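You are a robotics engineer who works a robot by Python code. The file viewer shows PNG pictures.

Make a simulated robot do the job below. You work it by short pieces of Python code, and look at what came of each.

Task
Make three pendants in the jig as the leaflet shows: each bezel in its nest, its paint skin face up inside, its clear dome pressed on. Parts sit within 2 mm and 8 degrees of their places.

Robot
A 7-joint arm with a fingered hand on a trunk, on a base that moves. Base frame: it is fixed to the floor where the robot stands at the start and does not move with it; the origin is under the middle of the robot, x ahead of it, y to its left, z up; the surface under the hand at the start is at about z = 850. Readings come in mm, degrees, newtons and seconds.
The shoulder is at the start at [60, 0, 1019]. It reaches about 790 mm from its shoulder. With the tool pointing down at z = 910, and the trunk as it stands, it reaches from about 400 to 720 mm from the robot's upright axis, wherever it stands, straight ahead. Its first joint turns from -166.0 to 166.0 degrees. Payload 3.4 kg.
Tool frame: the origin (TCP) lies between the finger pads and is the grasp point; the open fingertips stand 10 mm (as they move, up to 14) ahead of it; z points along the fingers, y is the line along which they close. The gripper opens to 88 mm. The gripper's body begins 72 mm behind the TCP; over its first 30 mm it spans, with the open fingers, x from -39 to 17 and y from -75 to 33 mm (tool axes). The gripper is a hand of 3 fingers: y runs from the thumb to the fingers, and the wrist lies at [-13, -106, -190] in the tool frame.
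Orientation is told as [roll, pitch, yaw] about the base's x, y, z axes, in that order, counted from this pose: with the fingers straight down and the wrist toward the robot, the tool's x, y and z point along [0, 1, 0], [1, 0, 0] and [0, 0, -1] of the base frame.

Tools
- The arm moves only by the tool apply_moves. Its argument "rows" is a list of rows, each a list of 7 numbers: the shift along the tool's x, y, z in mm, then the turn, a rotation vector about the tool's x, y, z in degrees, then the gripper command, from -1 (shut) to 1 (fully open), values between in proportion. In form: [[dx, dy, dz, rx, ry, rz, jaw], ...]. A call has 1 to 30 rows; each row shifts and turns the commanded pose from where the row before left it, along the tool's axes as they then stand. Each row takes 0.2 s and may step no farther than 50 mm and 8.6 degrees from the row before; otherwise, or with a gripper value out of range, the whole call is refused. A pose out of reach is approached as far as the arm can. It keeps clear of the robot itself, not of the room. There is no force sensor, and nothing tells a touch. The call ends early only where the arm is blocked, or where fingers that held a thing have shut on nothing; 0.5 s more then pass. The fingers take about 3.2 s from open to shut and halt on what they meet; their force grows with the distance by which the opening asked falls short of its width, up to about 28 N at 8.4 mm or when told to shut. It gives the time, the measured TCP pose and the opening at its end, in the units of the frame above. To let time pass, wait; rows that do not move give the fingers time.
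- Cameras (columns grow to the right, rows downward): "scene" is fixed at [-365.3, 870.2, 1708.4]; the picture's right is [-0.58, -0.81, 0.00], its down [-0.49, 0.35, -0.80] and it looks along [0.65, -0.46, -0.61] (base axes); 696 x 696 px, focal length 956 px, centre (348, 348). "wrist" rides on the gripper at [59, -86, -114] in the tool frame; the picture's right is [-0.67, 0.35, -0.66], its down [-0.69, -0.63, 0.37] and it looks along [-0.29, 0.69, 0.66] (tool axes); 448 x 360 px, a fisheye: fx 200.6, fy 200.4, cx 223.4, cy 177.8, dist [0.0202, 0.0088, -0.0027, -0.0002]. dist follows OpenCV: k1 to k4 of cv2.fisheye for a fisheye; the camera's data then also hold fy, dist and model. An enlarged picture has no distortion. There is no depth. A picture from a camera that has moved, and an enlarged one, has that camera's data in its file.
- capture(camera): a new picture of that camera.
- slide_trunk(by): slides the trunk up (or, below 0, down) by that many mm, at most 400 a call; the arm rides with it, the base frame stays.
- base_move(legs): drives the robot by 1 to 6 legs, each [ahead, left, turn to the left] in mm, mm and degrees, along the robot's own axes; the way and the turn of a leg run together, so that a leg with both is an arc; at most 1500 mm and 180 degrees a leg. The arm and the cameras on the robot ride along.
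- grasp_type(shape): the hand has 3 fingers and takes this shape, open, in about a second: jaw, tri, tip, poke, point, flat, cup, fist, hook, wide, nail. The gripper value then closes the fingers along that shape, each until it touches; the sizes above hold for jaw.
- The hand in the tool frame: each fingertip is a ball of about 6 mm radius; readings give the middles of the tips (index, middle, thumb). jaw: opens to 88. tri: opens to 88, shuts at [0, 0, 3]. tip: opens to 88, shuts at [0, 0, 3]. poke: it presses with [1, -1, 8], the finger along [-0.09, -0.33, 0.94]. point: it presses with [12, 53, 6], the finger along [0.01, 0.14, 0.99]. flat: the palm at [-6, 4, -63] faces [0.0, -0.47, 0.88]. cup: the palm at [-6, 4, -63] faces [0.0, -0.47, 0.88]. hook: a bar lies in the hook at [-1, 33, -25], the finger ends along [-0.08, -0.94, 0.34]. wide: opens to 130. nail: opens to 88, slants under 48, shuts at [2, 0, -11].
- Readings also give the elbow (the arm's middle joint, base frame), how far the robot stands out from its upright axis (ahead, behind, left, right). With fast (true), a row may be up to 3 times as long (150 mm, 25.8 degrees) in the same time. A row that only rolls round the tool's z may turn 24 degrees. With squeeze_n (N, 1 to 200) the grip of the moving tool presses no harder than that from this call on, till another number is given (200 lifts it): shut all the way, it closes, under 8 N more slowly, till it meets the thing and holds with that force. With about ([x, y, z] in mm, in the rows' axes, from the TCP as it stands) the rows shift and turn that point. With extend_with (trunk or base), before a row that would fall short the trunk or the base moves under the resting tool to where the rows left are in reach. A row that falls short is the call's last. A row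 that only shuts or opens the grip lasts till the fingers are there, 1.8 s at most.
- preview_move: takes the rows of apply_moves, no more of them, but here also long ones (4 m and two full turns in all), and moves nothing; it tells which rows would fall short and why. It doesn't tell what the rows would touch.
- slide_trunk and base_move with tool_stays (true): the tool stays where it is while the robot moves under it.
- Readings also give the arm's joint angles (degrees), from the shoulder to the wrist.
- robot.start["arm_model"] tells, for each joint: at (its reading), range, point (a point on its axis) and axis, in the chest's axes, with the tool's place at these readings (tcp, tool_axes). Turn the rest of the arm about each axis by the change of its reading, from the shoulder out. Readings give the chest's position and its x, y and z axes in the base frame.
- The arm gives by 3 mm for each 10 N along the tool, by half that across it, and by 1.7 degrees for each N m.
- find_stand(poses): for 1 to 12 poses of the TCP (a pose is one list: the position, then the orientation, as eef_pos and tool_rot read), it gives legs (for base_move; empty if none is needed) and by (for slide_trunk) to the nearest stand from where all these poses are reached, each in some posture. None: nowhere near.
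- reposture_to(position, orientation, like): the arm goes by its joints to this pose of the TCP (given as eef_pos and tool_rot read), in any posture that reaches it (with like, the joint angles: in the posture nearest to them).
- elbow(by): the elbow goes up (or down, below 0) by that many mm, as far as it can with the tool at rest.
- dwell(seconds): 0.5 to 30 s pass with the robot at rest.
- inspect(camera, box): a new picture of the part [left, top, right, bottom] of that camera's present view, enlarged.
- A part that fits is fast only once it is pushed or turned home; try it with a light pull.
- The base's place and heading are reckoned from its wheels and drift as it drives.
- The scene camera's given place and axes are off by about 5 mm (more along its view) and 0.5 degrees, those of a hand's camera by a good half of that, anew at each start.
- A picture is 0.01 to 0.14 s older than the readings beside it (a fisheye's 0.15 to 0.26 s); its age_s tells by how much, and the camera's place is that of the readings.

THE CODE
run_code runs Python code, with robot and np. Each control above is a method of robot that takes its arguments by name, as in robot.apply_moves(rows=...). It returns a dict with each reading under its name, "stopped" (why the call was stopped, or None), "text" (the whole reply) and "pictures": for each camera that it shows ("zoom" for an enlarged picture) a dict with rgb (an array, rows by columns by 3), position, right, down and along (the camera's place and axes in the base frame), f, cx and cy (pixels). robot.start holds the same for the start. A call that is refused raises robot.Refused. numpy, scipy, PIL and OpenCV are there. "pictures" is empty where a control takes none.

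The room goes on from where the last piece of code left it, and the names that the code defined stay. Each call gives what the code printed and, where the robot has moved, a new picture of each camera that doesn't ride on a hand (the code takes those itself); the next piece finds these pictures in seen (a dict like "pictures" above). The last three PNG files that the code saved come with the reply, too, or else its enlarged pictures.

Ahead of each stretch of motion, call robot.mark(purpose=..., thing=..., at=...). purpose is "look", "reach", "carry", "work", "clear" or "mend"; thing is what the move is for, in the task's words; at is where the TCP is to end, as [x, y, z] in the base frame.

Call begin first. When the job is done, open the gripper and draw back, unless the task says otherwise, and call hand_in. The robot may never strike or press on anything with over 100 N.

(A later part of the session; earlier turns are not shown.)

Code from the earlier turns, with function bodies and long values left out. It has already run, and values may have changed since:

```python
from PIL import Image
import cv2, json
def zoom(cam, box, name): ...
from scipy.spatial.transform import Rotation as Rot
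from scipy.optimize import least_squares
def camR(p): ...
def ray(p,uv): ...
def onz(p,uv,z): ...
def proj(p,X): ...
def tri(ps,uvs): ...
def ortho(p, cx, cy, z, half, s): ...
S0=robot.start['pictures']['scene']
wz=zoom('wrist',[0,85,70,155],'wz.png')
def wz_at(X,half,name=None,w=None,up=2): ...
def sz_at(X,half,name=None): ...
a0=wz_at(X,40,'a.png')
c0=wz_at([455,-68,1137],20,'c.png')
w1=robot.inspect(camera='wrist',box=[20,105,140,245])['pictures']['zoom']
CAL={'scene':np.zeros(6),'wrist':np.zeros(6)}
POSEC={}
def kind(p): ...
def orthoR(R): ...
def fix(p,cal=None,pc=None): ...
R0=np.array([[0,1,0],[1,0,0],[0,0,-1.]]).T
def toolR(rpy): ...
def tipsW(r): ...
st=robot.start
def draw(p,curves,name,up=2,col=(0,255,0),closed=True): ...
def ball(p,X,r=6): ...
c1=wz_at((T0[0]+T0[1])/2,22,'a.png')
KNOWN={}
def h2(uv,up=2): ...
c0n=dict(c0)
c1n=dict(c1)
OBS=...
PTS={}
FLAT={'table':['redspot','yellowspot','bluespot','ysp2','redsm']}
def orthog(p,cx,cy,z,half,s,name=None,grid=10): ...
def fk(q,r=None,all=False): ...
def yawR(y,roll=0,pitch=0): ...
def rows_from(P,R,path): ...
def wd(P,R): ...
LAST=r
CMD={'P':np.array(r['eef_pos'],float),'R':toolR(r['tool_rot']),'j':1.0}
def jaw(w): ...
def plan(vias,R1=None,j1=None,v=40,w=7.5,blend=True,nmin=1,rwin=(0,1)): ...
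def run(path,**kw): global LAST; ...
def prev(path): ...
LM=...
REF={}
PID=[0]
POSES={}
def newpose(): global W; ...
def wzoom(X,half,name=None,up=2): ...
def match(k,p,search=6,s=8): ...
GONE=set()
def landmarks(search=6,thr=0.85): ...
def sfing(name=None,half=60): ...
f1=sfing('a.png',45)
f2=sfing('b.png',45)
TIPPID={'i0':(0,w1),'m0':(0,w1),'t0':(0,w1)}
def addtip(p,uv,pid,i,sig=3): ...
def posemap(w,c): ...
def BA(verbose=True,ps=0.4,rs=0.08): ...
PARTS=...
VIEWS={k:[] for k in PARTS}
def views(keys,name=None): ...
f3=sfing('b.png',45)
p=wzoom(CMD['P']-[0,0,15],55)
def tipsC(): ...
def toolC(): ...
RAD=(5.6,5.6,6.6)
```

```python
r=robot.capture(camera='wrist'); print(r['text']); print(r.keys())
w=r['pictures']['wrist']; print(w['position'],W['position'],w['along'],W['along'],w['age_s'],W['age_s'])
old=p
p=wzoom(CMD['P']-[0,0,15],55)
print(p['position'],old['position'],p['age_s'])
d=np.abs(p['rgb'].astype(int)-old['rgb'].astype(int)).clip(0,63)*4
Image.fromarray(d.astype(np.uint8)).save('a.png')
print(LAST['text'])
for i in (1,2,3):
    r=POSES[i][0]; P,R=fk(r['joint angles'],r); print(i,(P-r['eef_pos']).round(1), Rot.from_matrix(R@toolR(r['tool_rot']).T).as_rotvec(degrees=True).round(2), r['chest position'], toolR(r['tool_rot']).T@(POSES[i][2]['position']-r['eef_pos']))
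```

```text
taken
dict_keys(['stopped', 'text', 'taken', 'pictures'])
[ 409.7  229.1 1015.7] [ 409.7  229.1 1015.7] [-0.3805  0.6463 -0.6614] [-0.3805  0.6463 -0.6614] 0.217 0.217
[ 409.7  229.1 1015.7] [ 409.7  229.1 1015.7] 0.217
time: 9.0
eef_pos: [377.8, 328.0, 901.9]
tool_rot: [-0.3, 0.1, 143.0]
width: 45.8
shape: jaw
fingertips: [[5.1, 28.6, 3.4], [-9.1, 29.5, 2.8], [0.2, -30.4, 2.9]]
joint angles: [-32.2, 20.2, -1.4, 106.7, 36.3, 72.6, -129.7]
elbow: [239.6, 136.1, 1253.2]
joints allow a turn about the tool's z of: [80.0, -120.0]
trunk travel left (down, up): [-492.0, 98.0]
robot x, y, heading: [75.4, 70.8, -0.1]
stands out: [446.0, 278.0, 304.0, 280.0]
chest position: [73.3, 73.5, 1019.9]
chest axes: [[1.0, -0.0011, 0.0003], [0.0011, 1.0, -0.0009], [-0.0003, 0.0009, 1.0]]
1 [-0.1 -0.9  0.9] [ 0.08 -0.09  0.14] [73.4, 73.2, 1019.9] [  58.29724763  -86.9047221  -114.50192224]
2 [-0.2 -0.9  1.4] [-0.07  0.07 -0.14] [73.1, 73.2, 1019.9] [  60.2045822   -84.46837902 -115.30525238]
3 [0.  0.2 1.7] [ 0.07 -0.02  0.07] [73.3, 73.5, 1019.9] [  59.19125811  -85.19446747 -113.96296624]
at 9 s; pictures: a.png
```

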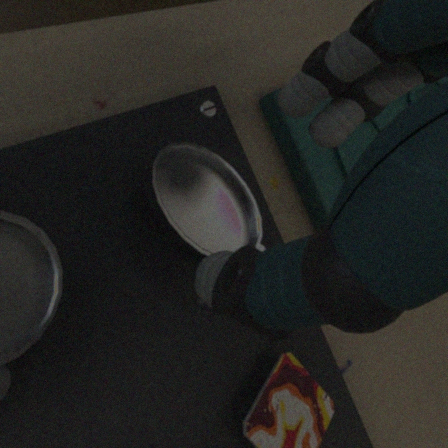

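```python
oldobs=[o for o in OBS if o[0].get('pid')==3]
OBS[:]=[o for o in OBS if o[0].get('pid')!=3]
landmarks()
for o in OBS:
    if o[0].get('pid')==3:
        for oo in oldobs:
            if oo[2]==o[2]: print(o[2],onz(o[0],o[1],851).round(2),onz(oo[0],oo[1],851).round(2))
t1=wzoom(tipsC()[2],18); draw(t1,[ball(t1,t,r) for t,r in zip(tipsC(),RAD)],'a.png')
t2=wzoom(tipsC()[:2].mean(0),20); draw(t2,[ball(t2,t,r) for t,r in zip(tipsC(),RAD)],'b.png');
for i in (1,2,3):
    r=POSES[i][0]; print((camR(POSES[i][2])@toolR(r['tool_rot'])).round(4).tolist())
```

```text
[('Lred3', 1.0, [-0.1, 0.1]), ('Lblue2', 0.99, [-0.2, 0.1]), ('Lred5', 0.96, [0.2, -0.0]), ('Koval', 0.99, [-0.0, 0.0]), ('Ksq', 0.99, [-0.1, -0.0])]
Lred3 [[499.12 445.32 851.  ]] [[499.11 445.33 851.  ]]
Lblue2 [[484.14 458.76 851.  ]] [[484.24 458.8  851.  ]]
Lred5 [[343.31 299.27 851.  ]] [[343.26 299.21 851.  ]]
Koval [[469.54 301.71 851.  ]] [[469.56 301.68 851.  ]]
Ksq [[441.54 363.29 851.  ]] [[441.63 363.32 851.  ]]
[[-0.67, 0.3487, -0.6552], [-0.6859, -0.6284, 0.3669], [-0.2839, 0.6953, 0.6603]]
[[-0.6701, 0.3456, -0.6568], [-0.6839, -0.6315, 0.3653], [-0.2886, 0.6941, 0.6596]]
[[-0.671, 0.3492, -0.654], [-0.685, -0.6297, 0.3666], [-0.2837, 0.694, 0.6617]]
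at 9 s; pictures: a.png, b.png
```

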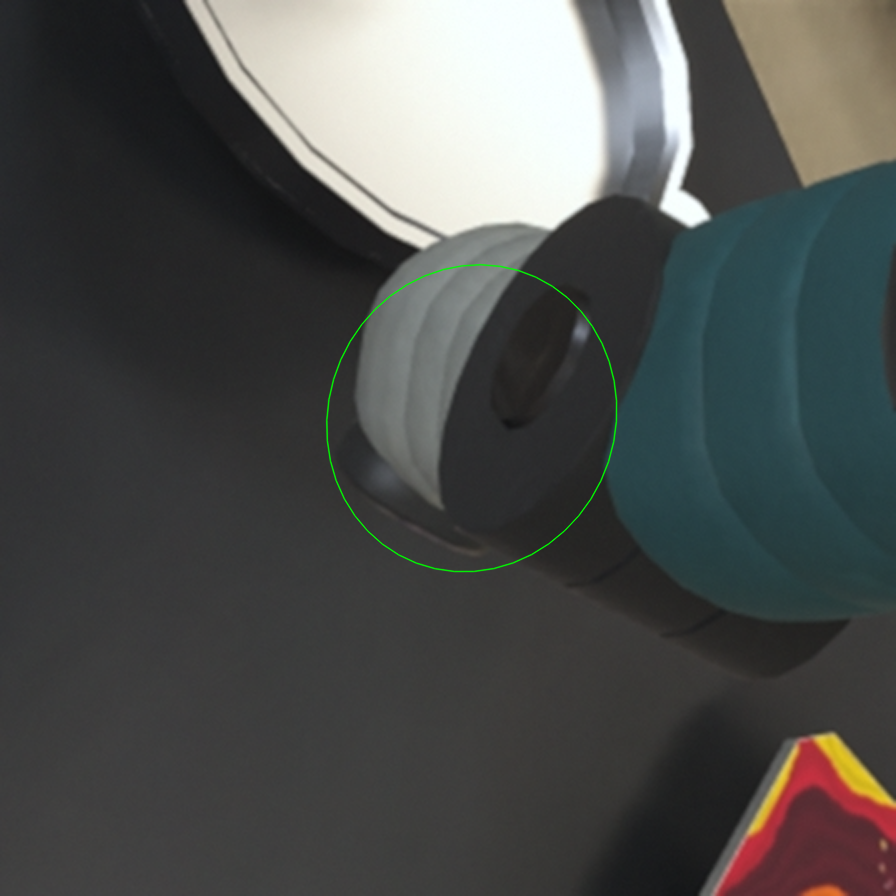

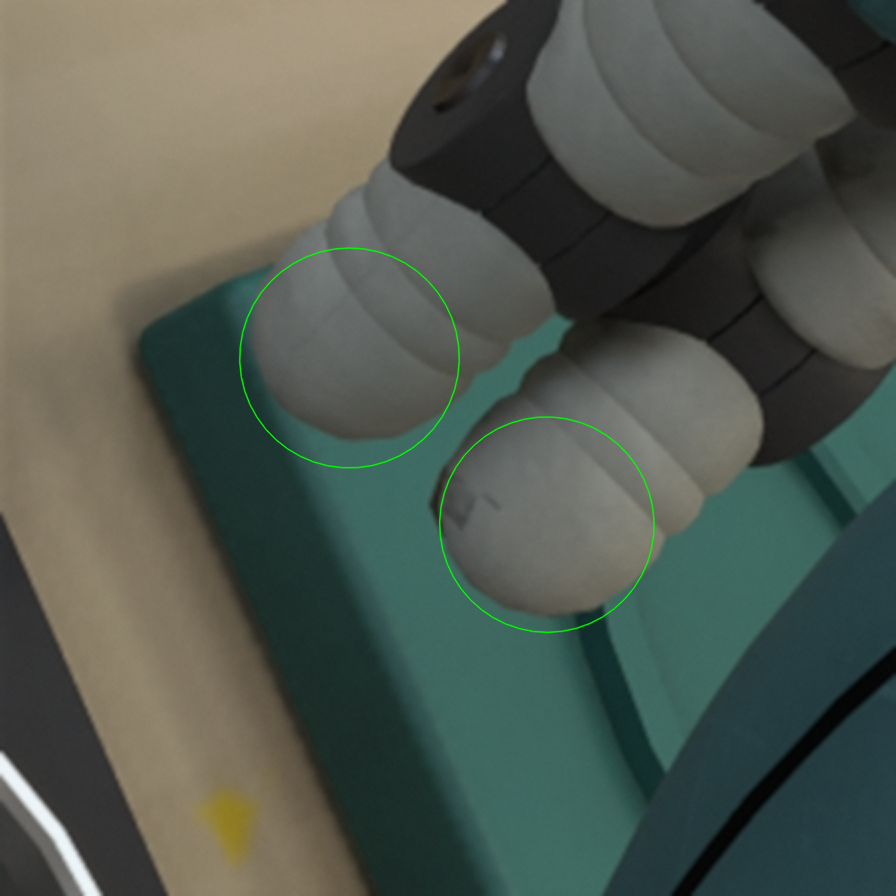

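```python
POSES[0]=(st,None,w1)
def _rel(i):
    r,_,w=POSES[i]; Rt=toolR(r['tool_rot']); return Rot.from_matrix(orthoR(camR(w))@Rt)
RM=Rot.concatenate([_rel(i) for i in range(4)]).mean().as_matrix(); TM=np.array([59,-85.8,-114.1])
NOM={};TOOL={}
def setnom(i):
    r,_,w=POSES[i]; R1=toolR(r['tool_rot']); R2=orthoR(camR(w)).T@RM
    R=Rot.from_matrix([R1,R2]).mean().as_matrix(); P=(np.array(r['eef_pos'])+np.array(w['position'])-R@TM)/2
    TOOL[i]=(P,R); Rc=RM@R.T; NOM[i]={'position':P+R@TM,'right':Rc[0],'down':Rc[1],'along':Rc[2]}
for i in range(4): setnom(i)
for i in range(4): POSES[i]=(POSES[i][0],POSES[i][1],dict(POSES[i][2]))
for p in [o[0] for o in OBS]+[p for v in VIEWS.values() for p in v]+[a0,wz,t1,t2,W]:
    if 'pid' in p: p.update(NOM[p['pid']])
def newpose():
    global W
    PID[0]+=1; W=robot.capture(camera='wrist')['pictures']['wrist']; W['pid']=PID[0]; POSES[PID[0]]=(LAST,dict(CMD),dict(W)); setnom(PID[0]); W.update(NOM[PID[0]])
    POSEC[PID[0]]=np.zeros(6)
_wz=wzoom
def wzoom(X,half,name=None,up=2):
    p=_wz(X,half,name,up)
    if p is not None: p.update(NOM[p['pid']])
    return p
def tipN(pid): P,R=TOOL[pid]; return P+np.array(POSES[pid][0]['fingertips'])@R.T
def addtip(p,uv,pid,i,sig=3):
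    n='tip%d_%d'%(pid,i); KNOWN[n]=tipN(pid)[i]; TIPPID[n]=(pid,NOM[pid]); OBS.append((p,np.array(uv,float),n,sig))
for n in KNOWN:
    pid=TIPPID[n][0]; i={'i0':0,'m0':1,'t0':2}.get(n) if n in('i0','m0','t0') else int(n[-1]); KNOWN[n]=tipN(pid)[i]; TIPPID[n]=(pid,NOM[pid])
def toolC(pid=None):
    pid=pid or W['pid']; A,t=posemap(NOM[pid],POSEC[pid]); return A@TOOL[pid][0]+t, A@TOOL[pid][1]
def tipsC(pid=None):
    pid=pid or W['pid']; P,R=toolC(pid); return P+np.array(POSES[pid][0]['fingertips'])@R.T
OBS[:]=[(o[0],o[1],o[2],1.5) if (o[0] is c1) else ((o[0],o[1],o[2],2.5) if o[0] is c0 else o) for o in OBS]
addtip(t2,h2([360,330]),3,0,1.5);addtip(t2,h2([547,508]),3,1,1.5);addtip(t1,h2([502,376]),3,2,4)
BA(ps=0.8,rs=0.2)
def rpy(R): return Rot.from_matrix(R@R0.T).as_euler('xyz',degrees=True)
def where(pid=None):
    pid=pid or W['pid']; P,R=toolC(pid); c=POSES[pid][1]
    print('pose',pid,'vis',P.round(2),rpy(R).round(2),'vis-cmd',(P-c['P']).round(2),Rot.from_matrix(R@c['R'].T).as_rotvec(degrees=True).round(2),'vis-read',(P-TOOL[pid][0]).round(2))
for i in (1,2,3): where(i)
ims=[draw(p,[ball(p,t,r) for t,r in zip(tipsC(3) if p['pid'] else tipN(0)@posemap(NOM[0],POSEC[0])[0].T+posemap(NOM[0],POSEC[0])[1],RAD)],None,up=1) for p in (c0,c1,t1,t2)]
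Image.fromarray(np.vstack([np.hstack(ims[:2]),np.hstack(ims[2:])])).save('a.png')
draw(f3,[ball(f3,t,r) for t,r in zip(tipsC(),RAD)],'b.png',up=1);
```

```text
cost 29.9 n 83 {'scene': [-0.18, 0.72, 6.45, -0.4, 0.64, 0.57], 'wrist': [1.09, -0.07, 1.86, -0.09, -0.14, 0.0]}
{0: [-0.13, 0.87, 0.53, -0.02, 0.02, 0.02], 1: [-0.52, 0.12, 0.8, -0.04, -0.08, 0.11], 2: [-0.35, 0.24, 0.06, -0.09, 0.08, 0.02], 3: [1.51, -0.65, -0.7, 0.14, -0.18, -0.52]}
outl [('t0', 0, array([ 2.6, -1.3])), ('tip3_2', 3, array([-2.8,  1.7]))]
table [536.   177.5  848.96] skin [463.97 298.39 865.24]
pose 1 vis [ 579.06    3.8  1136.4 ] [-0.2  -0.07 -0.1 ] vis-cmd [-0.04 -0.4  -0.5 ] [-0.1  -0.07  0.1 ] vis-read [ 0.48 -0.09 -0.71]
pose 2 vis [ 423.62  234.88 1029.21] [-8.000e-02 -2.000e-02  8.511e+01] vis-cmd [-1.38 -0.12 -0.79] [ 0.01 -0.08  0.11] vis-read [-0.36 -0.09 -0.44]
pose 3 vis [377.67 328.78 903.54] [-6.0000e-02 -5.0000e-02  1.4252e+02] vis-cmd [-0.33 -0.22  1.54] [ 0.08  0.   -0.48] vis-read [0.19 0.73 1.75]
at 9 s; pictures: a.png, b.png
```

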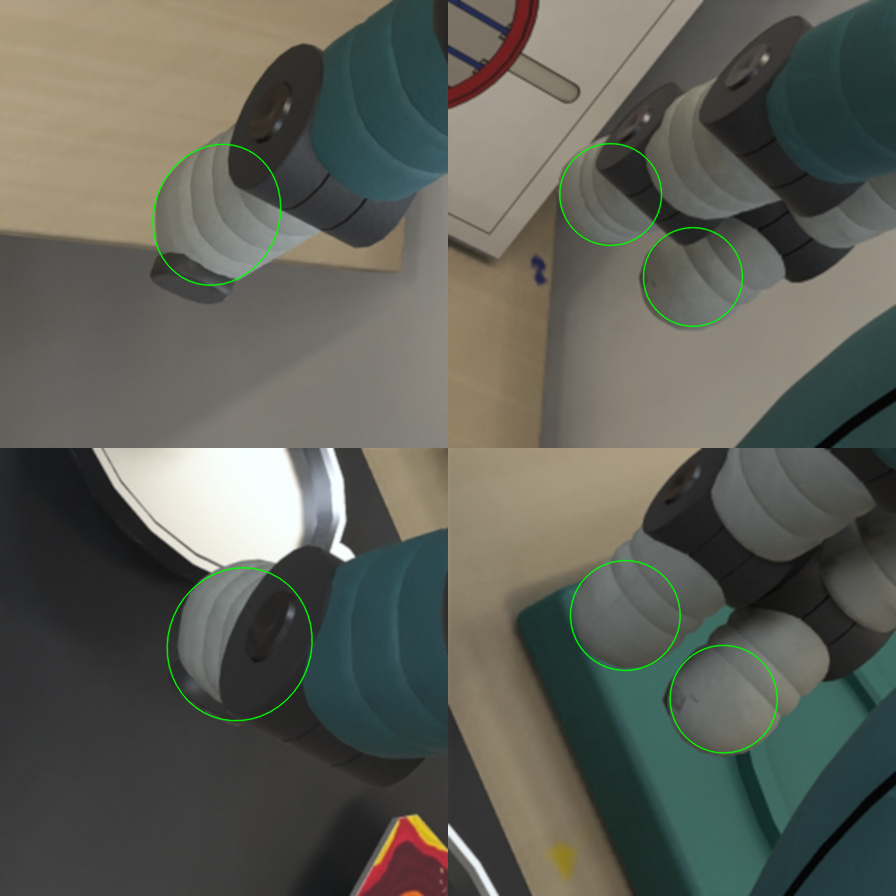

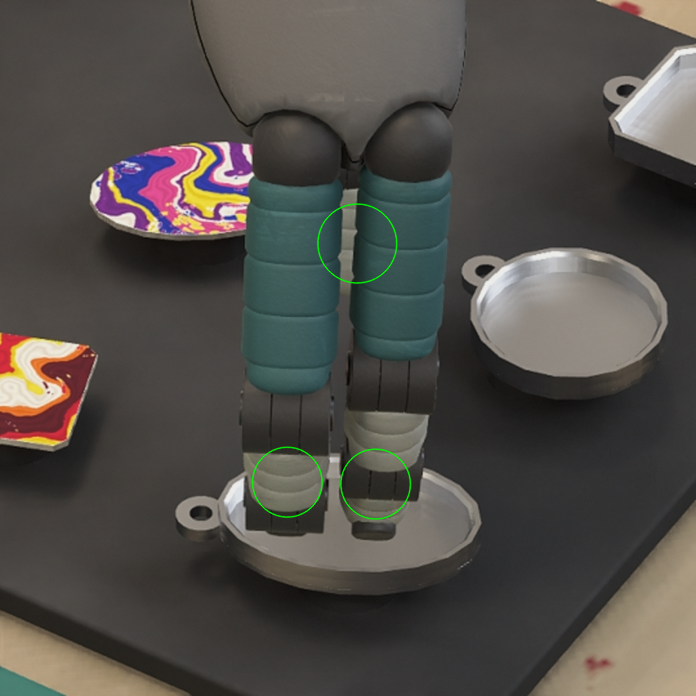

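```python
np.set_printoptions(suppress=True)
from scipy.ndimage import map_coordinates, gaussian_filter
def outline(sh,a,b,n=80,gap=0):
    # local x = loop direction
    if sh in 'or':
        t=np.linspace(0,2*np.pi,n,endpoint=False); P=np.c_[a*np.cos(t),(b if sh=='o' else a)*np.sin(t)]
    else:
        c=b; V=np.array([[a,0],[a,a-c],[a-c,a],[-a+c,a],[-a,a-c],[-a,-a+c],[-a+c,-a],[a-c,-a],[a,-a+c],[a,0]]); ns=[8,4,16,4,16,4,16,4,8]
        P=np.vstack([V[i]+np.linspace(0,1,ns[i],endpoint=False)[:,None]*(V[i+1]-V[i]) for i in range(9)])
    return P
def place(P2,x,y,z,yaw,tx=0,ty=0):
    P=np.c_[P2,np.zeros(len(P2))] if P2.shape[1]==2 else P2
    return P@(Rot.from_rotvec([tx,ty,0],degrees=True)*Rot.from_euler('z',yaw,degrees=True)).as_matrix().T+[x,y,z]
def edgefit(fun,x0,free,pics,pol=0,rng=(2.0,1.0,0.5),masks=None,prior=None,minG=3,verbose=True):
    x=np.array(x0,float); free=list(free)
    ims=[gaussian_filter(np.sqrt(p['rgb'].astype(float))*16,(0.8,0.8,0)) for p in pics]; qs=[fix(p) for p in pics]
    for rg in rng:
        data=[]
        for j,(q,im) in enumerate(zip(qs,ims)):
            X=fun(x); uv=proj(q,X); tg=np.roll(uv,-1,0)-np.roll(uv,1,0); tg/=np.linalg.norm(tg,axis=1,keepdims=True); nr=np.c_[tg[:,1],-tg[:,0]]
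            nr*=np.sign(np.sum(nr*(uv-uv.mean(0))))
            sc=q['f']/((X.mean(0)-q['position'])@q['along']); s=np.arange(-rg*sc-1,rg*sc+1.01,0.25)
            pts=uv[:,None]+nr[:,None]*s[None,:,None]
            pr=np.stack([map_coordinates(im[...,c],[pts[...,1],pts[...,0]],order=1,mode='nearest') for c in range(3)],-1)
            g=np.gradient(gaussian_filter(pr,(0,2,0)),axis=1)*4
            g=np.linalg.norm(g,axis=2)/1.73 if pol==0 else -pol*g.mean(2)
            k=np.argmax(g*np.exp(-0.5*(s/(1.2*rg*sc))**2),1); gm=g[np.arange(len(k)),k]
            ok=(gm>minG)&(k>0)&(k<len(s)-1)&(uv>2).all(1)&(uv[:,0]<im.shape[1]-2)&(uv[:,1]<im.shape[0]-2)
            if masks is not None and masks[j] is not None: ok&=masks[j](X,q) if callable(masks[j]) else masks[j]
            data.append((q,ok,(uv+nr*s[k][:,None])[ok],nr[ok],sc))
        def res(v):
            y=x.copy();y[free]=v; X=fun(y)
            r=[np.sum((proj(q,X[ok])-t)*n,1)/sc for q,ok,t,n,sc in data if ok.any()]
            if prior: r.append(prior(y))
            return np.concatenate(r)
        so=least_squares(res,x[free],loss='cauchy',f_scale=max(0.1,rg/5)); x[free]=so.x
    if verbose: print(x.round(2),'med',np.median(np.abs(so.fun)).round(3),'n',[int(d[1].sum()) for d in data])
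    return x
def shapefun(sh): return lambda v: place(outline(sh,v[4],v[5]),*v[:4],*v[6:8])
def sheet(items,name,size=448,cols=3):
    ims=[]
    for p,c in items:
        up=size/max(p['rgb'].shape[:2]); im=draw(p,c,None,up=up); o=np.zeros((size,size,3),np.uint8); o[:im.shape[0],:im.shape[1]]=im[:size,:size]; ims.append(o)
    while len(ims)%cols: ims.append(np.zeros_like(ims[0]))
    Image.fromarray(np.vstack([np.hstack(ims[i:i+cols]) for i in range(0,len(ims),cols)])).save(name)
FIT={}
init={'bo':[379,329.5,870,53,22,17],'br':[397,269,870,15,17,17],'bs':[426,214,870,24,15,2.5]}
it=[]
for k,v in init.items():
    f=shapefun(k[1]); x=edgefit(f,v,[0,1,2],VIEWS[k],pol=1,rng=(3,2)); FIT[k]=edgefit(f,x,[0,1,2,4] if k[1]=='r' else range(6),VIEWS[k],pol=1,rng=(1.2,0.7,0.4))
    it+=[(p,[f(FIT[k])]) for p in VIEWS[k]]
sheet(it,'a.png',400)
```

```text
[377.18 328.29 869.55  53.    22.    17.  ] med 0.423 n [59, 59, 57]
[376.25 328.49 869.68  52.27  22.53  15.67] med 0.085 n [44, 55, 54]
[395.67 269.19 869.59  15.    17.    17.  ] med 0.089 n [80, 78, 80]
[395.66 269.19 869.62  15.    16.95  17.  ] med 0.055 n [77, 78, 78]
[424.34 215.12 869.63  24.    15.     2.5 ] med 0.224 n [80, 80, 80]
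[424.42 215.13 869.62  22.93  15.11   3.25] med 0.074 n [77, 78, 77]
at 9 s; pictures: a.png
```

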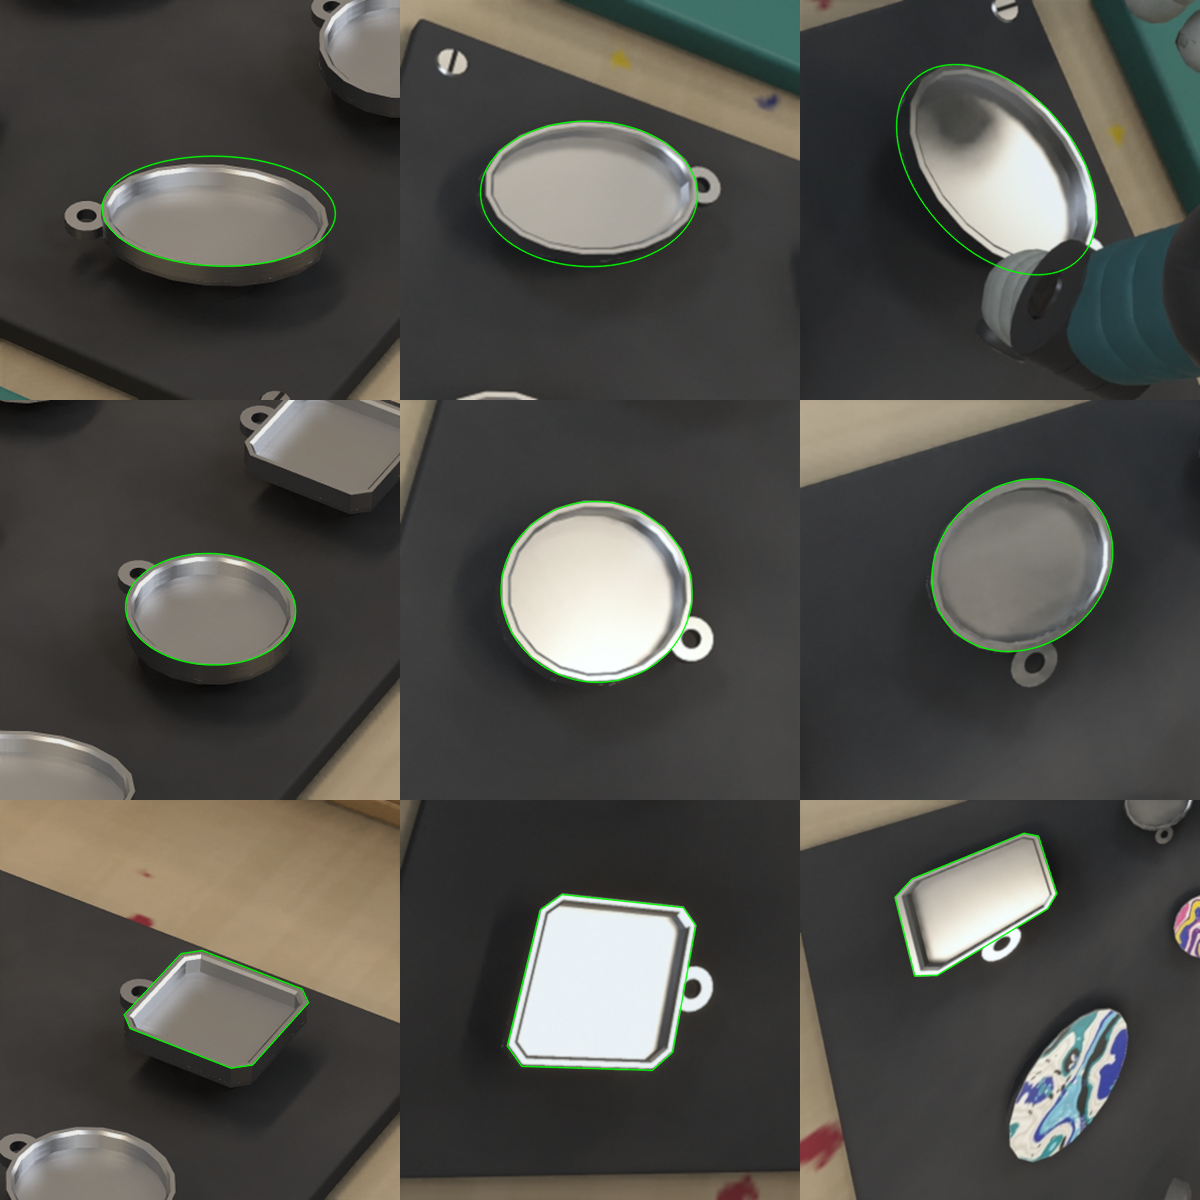

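```python
f=shapefun('o'); FIT['bo']=edgefit(f,[375.7,329.8,869.6,53,21.9,14.4],range(6),VIEWS['bo'],pol=1,rng=(1.2,0.7,0.4))
def loopfun(v): return place(outline('r',v[3],v[3],32),v[0],v[1],v[2],0)
LOOP={}
it=[]
for k,yaw in (('bo',FIT['bo'][3]),('br',13),('bs',23)):
    v=FIT[k]; d=v[4]+3
    x=edgefit(loopfun,[v[0]+d*np.cos(np.radians(yaw)),v[1]+d*np.sin(np.radians(yaw)),866,1.8],range(4),VIEWS[k][:2 if k=='bo' else 3],pol=-1,rng=(1.2,0.7,0.4))
    LOOP[k]=x; print(k,np.degrees(np.arctan2(x[1]-v[1],x[0]-v[0])),np.hypot(x[1]-v[1],x[0]-v[0]))
    f=shapefun(k[1]); it+=[(p,[f(v),f(v)-[0,0,5.5],loopfun(x)]) for p in VIEWS[k]]
sheet(it,'a.png',400)
it=[]
for k,v in {'so':[463.5,299,865.3,62,19.7,12.2],'ss':[438.5,356,865.3,46,13,1.5],'sr':[488,249,865.3,0,14.8,14.8]}.items():
    f=shapefun(k[1]); V=VIEWS[k] if k!='sr' else [VIEWS['sr'][0],VIEWS['bs'][2],a0]
    x=edgefit(f,v,[0,1] if k=='sr' else [0,1,3],V,pol=1,rng=(2.5,1.5)); FIT[k]=edgefit(f,x,[0,1,4] if k[1]=='r' else [0,1,3,4,5],V,pol=1,rng=(1.,0.6,0.4)); it+=[(p,[f(FIT[k])]) for p in V]
sheet(it,'b.png',400)
print('jig screw',tri([fix(VIEWS['no'][1]),fix(REF['Sjig1'][0])],[np.array([241,257.5])*448/300,REF['Sjig1'][1]]))
sheet([(VIEWS[k][i],[]) for i in (0,1) for k in ('no','ns','nr')],'c.png',448)
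```

```text
[375.86 329.79 869.64  48.02  21.96  14.51] med 0.042 n [80, 76, 66]
[392.54 348.28 866.43   1.84] med 0.03 n [32, 32]
bo 47.948051186349005 24.896644387096988
[415.32 272.3  866.41   1.84] med 0.054 n [31, 32, 32]
br 9.009101849328347 19.905318269566447
[440.88 222.12 866.44   1.76] med 0.087 n [32, 32, 32]
bs 22.99282156842202 17.878970478745853
[462.32 298.67 865.3   64.66  19.7   12.2 ] med 0.382 n [80, 80, 80]
[462.83 298.91 865.3   62.79  20.34  12.61] med 0.061 n [78, 80, 80]
[438.61 355.84 865.3   42.91  13.     1.5 ] med 0.466 n [79, 79, 78]
[438.66 356.19 865.3   42.8   13.4    2.31] med 0.083 n [78, 79, 79]
[488.12 249.13 865.3    0.    14.8   14.8 ] med 0.496 n [80, 80, 59]
[487.7  249.17 865.3    0.    15.24  14.8 ] med 0.106 n [79, 80, 57]
jig screw (array([398.19042982, 405.7654927 , 861.18629774]), [np.float64(0.07768273095141269), np.float64(0.0776827309514768)])
at 9 s; pictures: a.png, b.png, c.png
```

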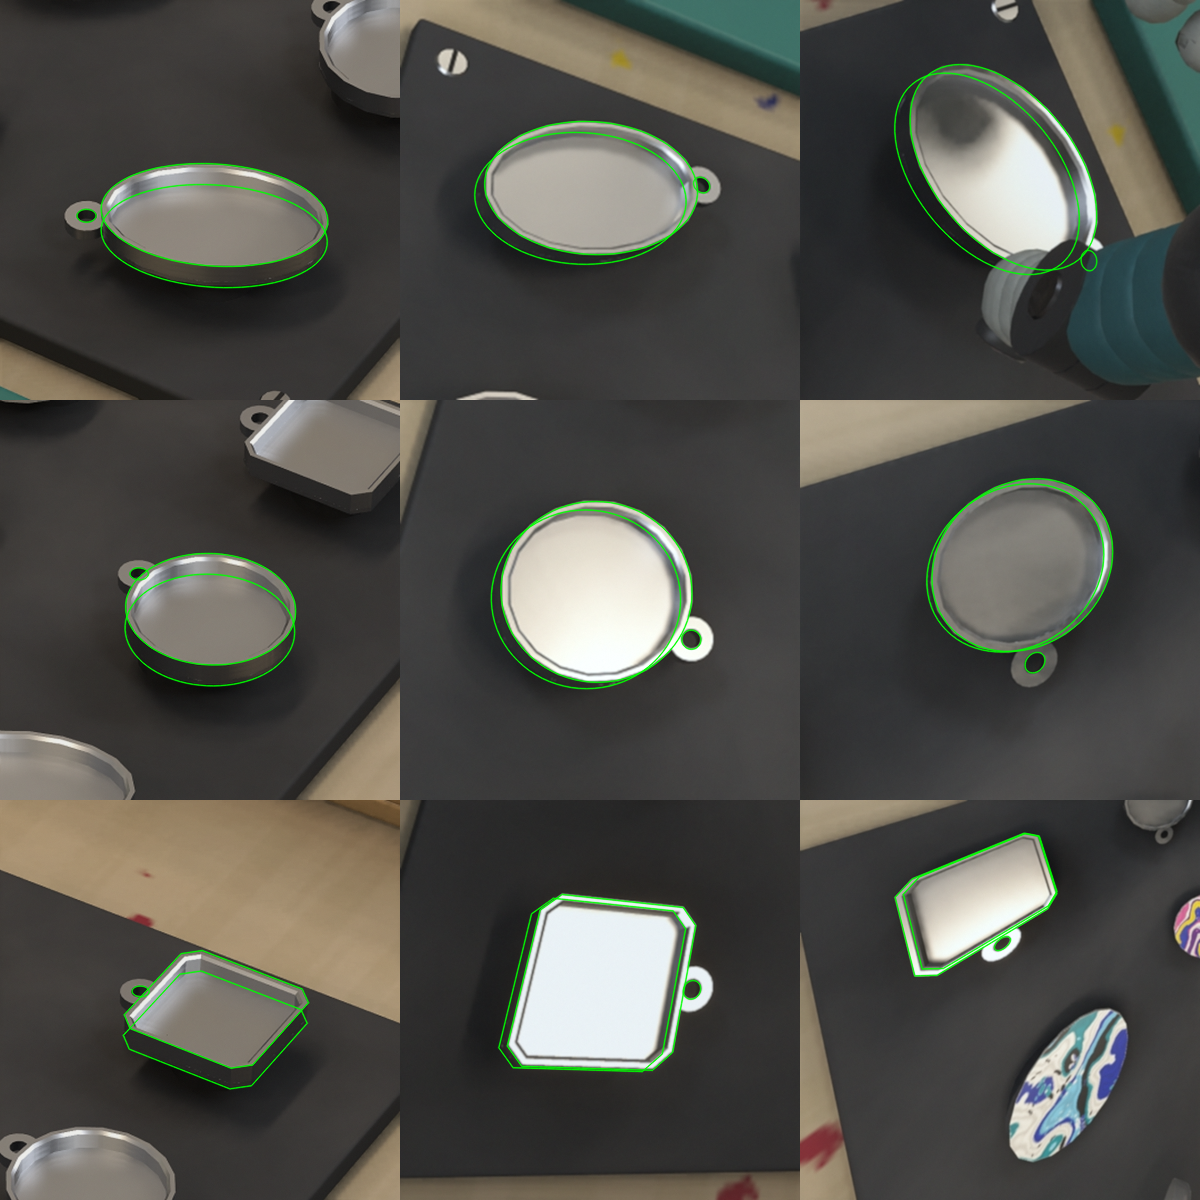

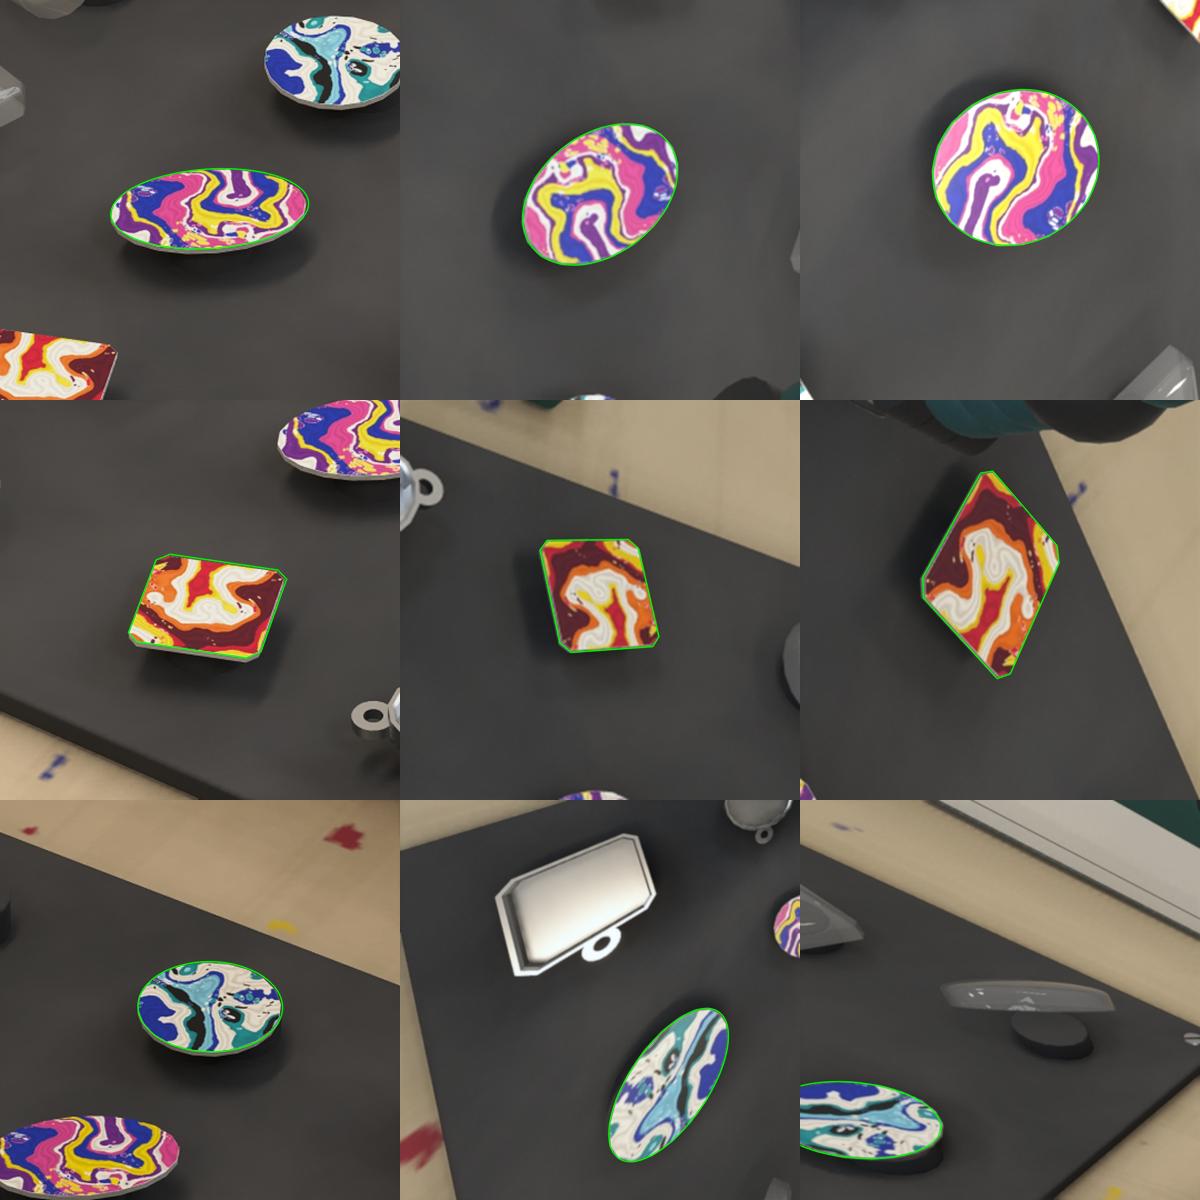

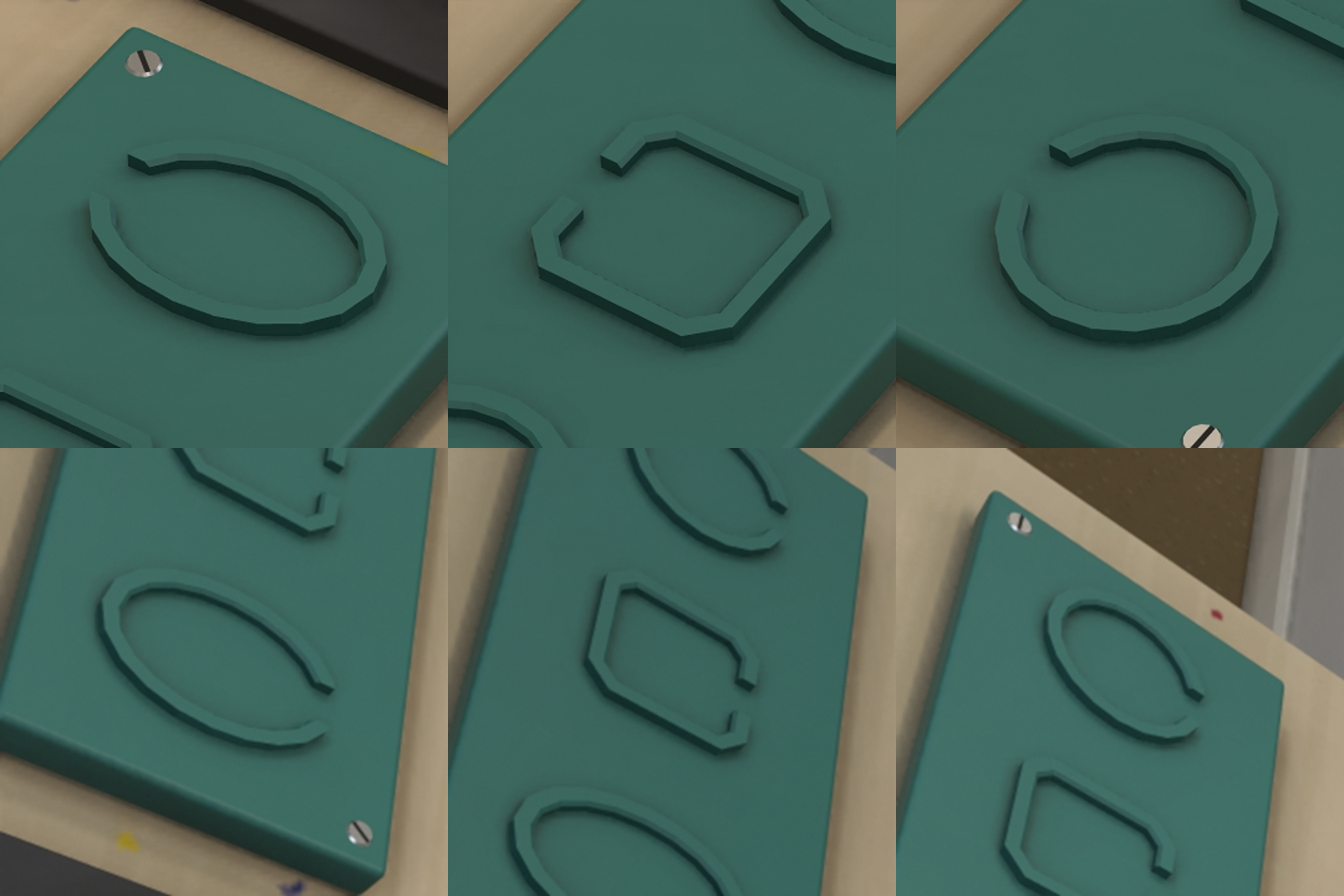

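```python
def gapmask(sh,a,b):
    P=outline(sh,a,b); return ~((P[:,0]>0)&(np.abs(P[:,1])<7))
it=[]
for k,v in {'no':[354,415.5,862.5,23,26,18.5],'ns':[329.5,475.5,862.5,23,19,5.5],'nr':[304,535.5,862.5,23,21,21]}.items():
    f=shapefun(k[1]); m=[gapmask(k[1],v[4],v[5])]*2
    x=edgefit(f,v,[0,1,2],VIEWS[k][:2],pol=1,rng=(2,1.2),masks=m,minG=1); FIT[k]=x=edgefit(f,x,[0,1,2,4] if k[1]=='r' else range(6),VIEWS[k][:2],pol=1,rng=(1,0.6,0.4),masks=m,minG=1)
    b=FIT['b'+k[1]]
    it+=[(p,[f(x),f([x[0],x[1],x[2],x[3],b[4],b[5]])]) for p in VIEWS[k][:2]]
sheet(it,'a.png',600,2)
```

```text
[353.07 416.07 863.55  23.    26.    18.5 ] med 0.326 n [61, 68]
[353.49 416.2  863.79  23.    26.51  19.  ] med 0.032 n [61, 68]
[327.75 476.19 863.36  23.    19.     5.5 ] med 0.134 n [69, 63]
[328.03 476.27 863.78  22.91  19.52   5.82] med 0.017 n [66, 63]
[302.4  536.21 863.46  23.    21.    21.  ] med 0.243 n [67, 51]
[302.61 536.33 863.73  23.    21.42  21.  ] med 0.031 n [67, 52]
at 9 s; pictures: a.png
```

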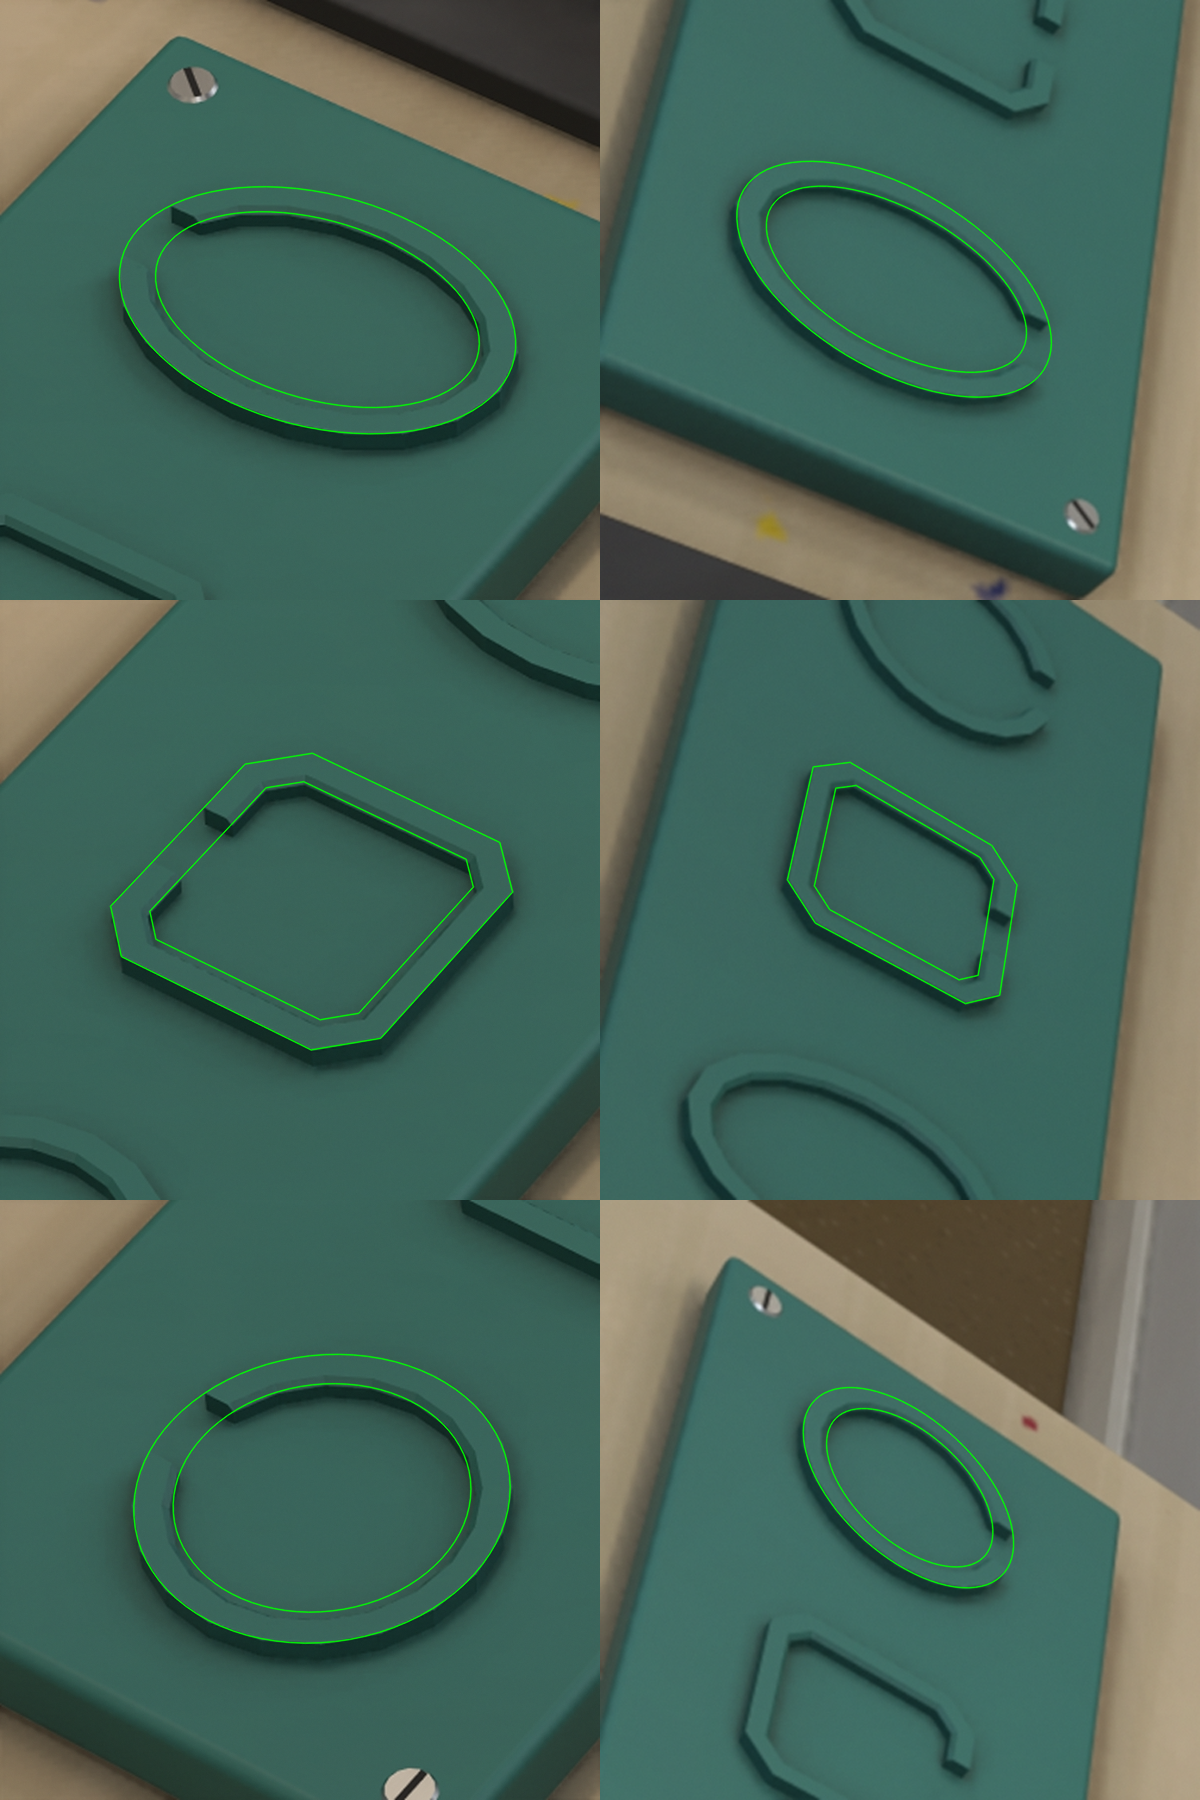

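```python
FIT['br'][3]=9.0; FIT['nr'][3]=FIT['ns'][3]=FIT['no'][3]=22.95
# more landmarks
def addlm(k,p,uv,z,hf):
    X=onz(fix(p),uv,z)[0]; REF[k]=(p,np.array(uv,float),hf); PTS[k]=X; print(k,X.round(1))
ZT=PTS['Lred'][2]
addlm('Ly2',VIEWS['no'][1],[127,841-448],ZT,3.5)
for k in ('Smat1','Smat2','Sjig1','Sjig2'): GONE.add(k)
SCREW={}
for k,z,ps in (('Smat2',854.7,[VIEWS['bo'][1]]),('Sjig1',861.6,[VIEWS['no'][1]]),('Sjig2',861.6,[VIEWS['nr'][1]]),('Smat1',854.7,[VIEWS['do'][1]])):
    X=onz(fix(REF[k][0]),REF[k][1],z)[0]
    SCREW[k]=edgefit(shapefun('r'),[*X,0,2.9,2.9],[0,1,2,4],[REF[k][0]]+ps,pol=1,rng=(2,1,0.5))
STATIC={k:(k[1],FIT[k]) for k in FIT}; STATIC.update({k:('r',v) for k,v in SCREW.items()})
def handmask(X,q):
    # False where the line of sight passes near the fingers
    P,R=toolC(); T=np.array(POSES[W['pid']][0]['fingertips']); o=(q['position']-P)@R; Xt=(X-P)@R
    segs=[(T[2],T[2]+[0,-8,-14],7.3),(T[2]+[0,-8,-14],np.array([0,-36,-48]),9.5),(np.array([0,-36,-48]),np.array([0,-30,-90]),14)]
    for t in T[:2]: segs+=[(t,t+[0,9,-7],6.3),(t+[0,9,-7],np.array([t[0],t[1]*0.6+24,-22]),7.5),(np.array([t[0],t[1]*0.6+24,-22]),np.array([t[0],22,-62]),8.5)]
    d=Xt-o; L=np.linalg.norm(d,axis=1); d/=L[:,None]; ok=np.ones(len(X),bool)
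    for a,b,r in segs:
        for s in np.linspace(0,1,8):
            c=a+(b-a)*s-o; t=np.clip(d@c,0,L); ok&=np.linalg.norm(c-d*t[:,None],axis=1)>r
    return ok
import io,contextlib,re
def edgeq(*a,**k):
    b=io.StringIO()
    with contextlib.redirect_stdout(b): x=edgefit(*a,**k)
    m=re.search(r'med ([\d.]+) n \[(.*)\]',b.getvalue()); return x,float(m.group(1)),sum(map(int,m.group(2).split(',')))
def localize(verbose=True):
    prevpid=PID[0]; newpose(); pid=PID[0]
    # start from the last offset between command and vision
    Pp,Rp=toolC(prevpid); cp=POSES[prevpid][1]
    Pg=CMD['P']+(Pp-cp['P']); Rg=Rp@cp['R'].T@CMD['R']
    def r0(c):
        A,t=posemap(NOM[pid],c); return np.r_[A@TOOL[pid][0]+t-Pg,Rot.from_matrix(A@TOOL[pid][1]@Rg.T).as_rotvec(degrees=True)]
    c0=least_squares(r0,np.zeros(6)).x
    if np.abs(c0[:3]).max()>4: c0=POSEC[prevpid].copy()
    POSEC[pid]=c0.copy(); pics={}
    for k in REF:
        if k not in GONE: pics[k]=wzoom(PTS[k],max(20,0.15*np.linalg.norm(PTS[k]-W['position'])))
    sp={k:wzoom(v[:3],30 if k[0]!='S' else 20) for k,(sh,v) in STATIC.items()}
    for itn in range(2):
        ob=[]
        for k,p in pics.items():
            if p is None: continue
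            uv,sc,sh=match(k,p,5)
            if uv is not None and sc>0.93 and 8<uv[0]<p['rgb'].shape[1]-8 and 8<uv[1]<p['rgb'].shape[0]-8: ob.append((k,p,uv,PTS[k]))
        for k,p in sp.items():
            if p is None: continue
            sh,v=STATIC[k]; f=shapefun(sh); m=handmask(f(v),fix(p))
            if k[0]=='n': m&=gapmask(sh,v[4],v[5])
            if k in EXTRAMASK: m&=EXTRAMASK[k](f(v),fix(p))
            if m.sum()<45: continue
            try: x,med,n=edgeq(f,v,[0,1],[p],pol=1,rng=(2,1.2,0.6,0.4) if itn==0 else (0.8,0.4),masks=[m],minG=1)
            except Exception as e: continue
            if med<0.13 and n>=45: ob.append((k,p,proj(fix(p),x[:3])[0],np.array(v[:3])))
        def res(c):
            r=[(c-c0)/[1,1,1,.3,.3,.3]]
            for k,p,uv,X in ob:
                q=fix(p,None,{pid:c}); r.append((proj(q,X)[0]-uv)/q['f']*((X-q['position'])@q['along'])/(0.08 if k[0] in 'Knb' else 0.15))
            return np.concatenate(r)
        s=least_squares(res,POSEC[pid],loss='soft_l1',f_scale=1.5); s=least_squares(res,s.x,loss='cauchy',f_scale=2); POSEC[pid]=s.x
    if verbose: print({o[0]:round(float(np.linalg.norm(e)),1) for o,e in zip(ob,s.fun[6:].reshape(-1,2))}); where()
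EXTRAMASK={}
def tocmd(P,R):
    Pv,Rv=toolC(); c=POSES[W['pid']][1]
    return np.array(P)-(Pv-c['P']), c['R']@Rv.T@R
def grasp_pose(v,yaw,zball,off=(-1.5,0)):
    R=yawR(yaw); return np.array([v[0],v[1],zball])-R@np.array([off[0],off[1],3.0]),R
def look(v,sh,name='a.png',extra=(),half=38):
    c=np.array(v[:3]); p=wzoom(c,half); uv=proj(fix(S0),c)[0]; s=robot.inspect(camera='scene',box=[int(uv[0])-28,int(uv[1])-30,int(uv[0])+28,int(uv[1])+26])['pictures']['zoom']
    if name: sheet([(x,[shapefun(sh)(v)]+[ball(x,t,r) for t,r in zip(tipsC(),RAD)]+list(extra)) for x in (p,s)],name,640,2)
    return p,s
P,R=tocmd(*grasp_pose(FIT['bo'],138,868.3))
robot.mark(purpose='reach',thing='oval bezel',at=P.round(1).tolist())
run(plan([P],R,jaw(40),v=12,nmin=4))
localize(); look(FIT['bo'],'o'); print(tipsC().round(1))
Pv,Rv=toolC(); print('obj in tool',((FIT['bo'][:3]-Pv)@Rv).round(2))
```

```text
Ly2 [363.6 373.5 849. ]
[339.24 341.55 854.91   0.     3.17   2.9 ] med 0.093 n [79, 79]
[398.19 405.81 861.01   0.     3.2    2.9 ] med 0.057 n [77, 71]
[262.47 548.74 861.41   0.     2.84   2.9 ] med 0.038 n [77, 78]
[586.73 256.78 854.87   0.     3.17   2.9 ] med 0.049 n [77, 79]
t 10.6 pos [373.8, 327.7, 868.7] cmd [375.2 328.9 869.8] rot [-0.2, 0.2, 138.6] w 40.2 tips [[4.9, 25.9, 3.3], [-8.6, 26.7, 2.9], [0.0, -26.6, 2.4]]
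{'Lred3': 0.2, 'Lblue2': 0.1, 'Lred5': 1.2, 'Koval': 0.9, 'Ksq': 0.4, 'bo': 11.5, 'br': 0.7, 'bs': 0.6, 'so': 0.3, 'ss': 1.4, 'Smat2': 1.0}
pose 4 vis [373.87 327.96 868.61] [ -0.06   0.18 138.81] vis-cmd [-1.32 -0.93 -1.15] [-0.   -0.17  0.33] vis-read [-0.06 -0.11 -0.23]
[[351.2 341.3 865.2]
 [359.4 352.  865.6]
 [393.9 310.4 866.3]]
obj in tool [-2.69 -0.3  -1.03]
at 11 s; pictures: scene, a.png
```

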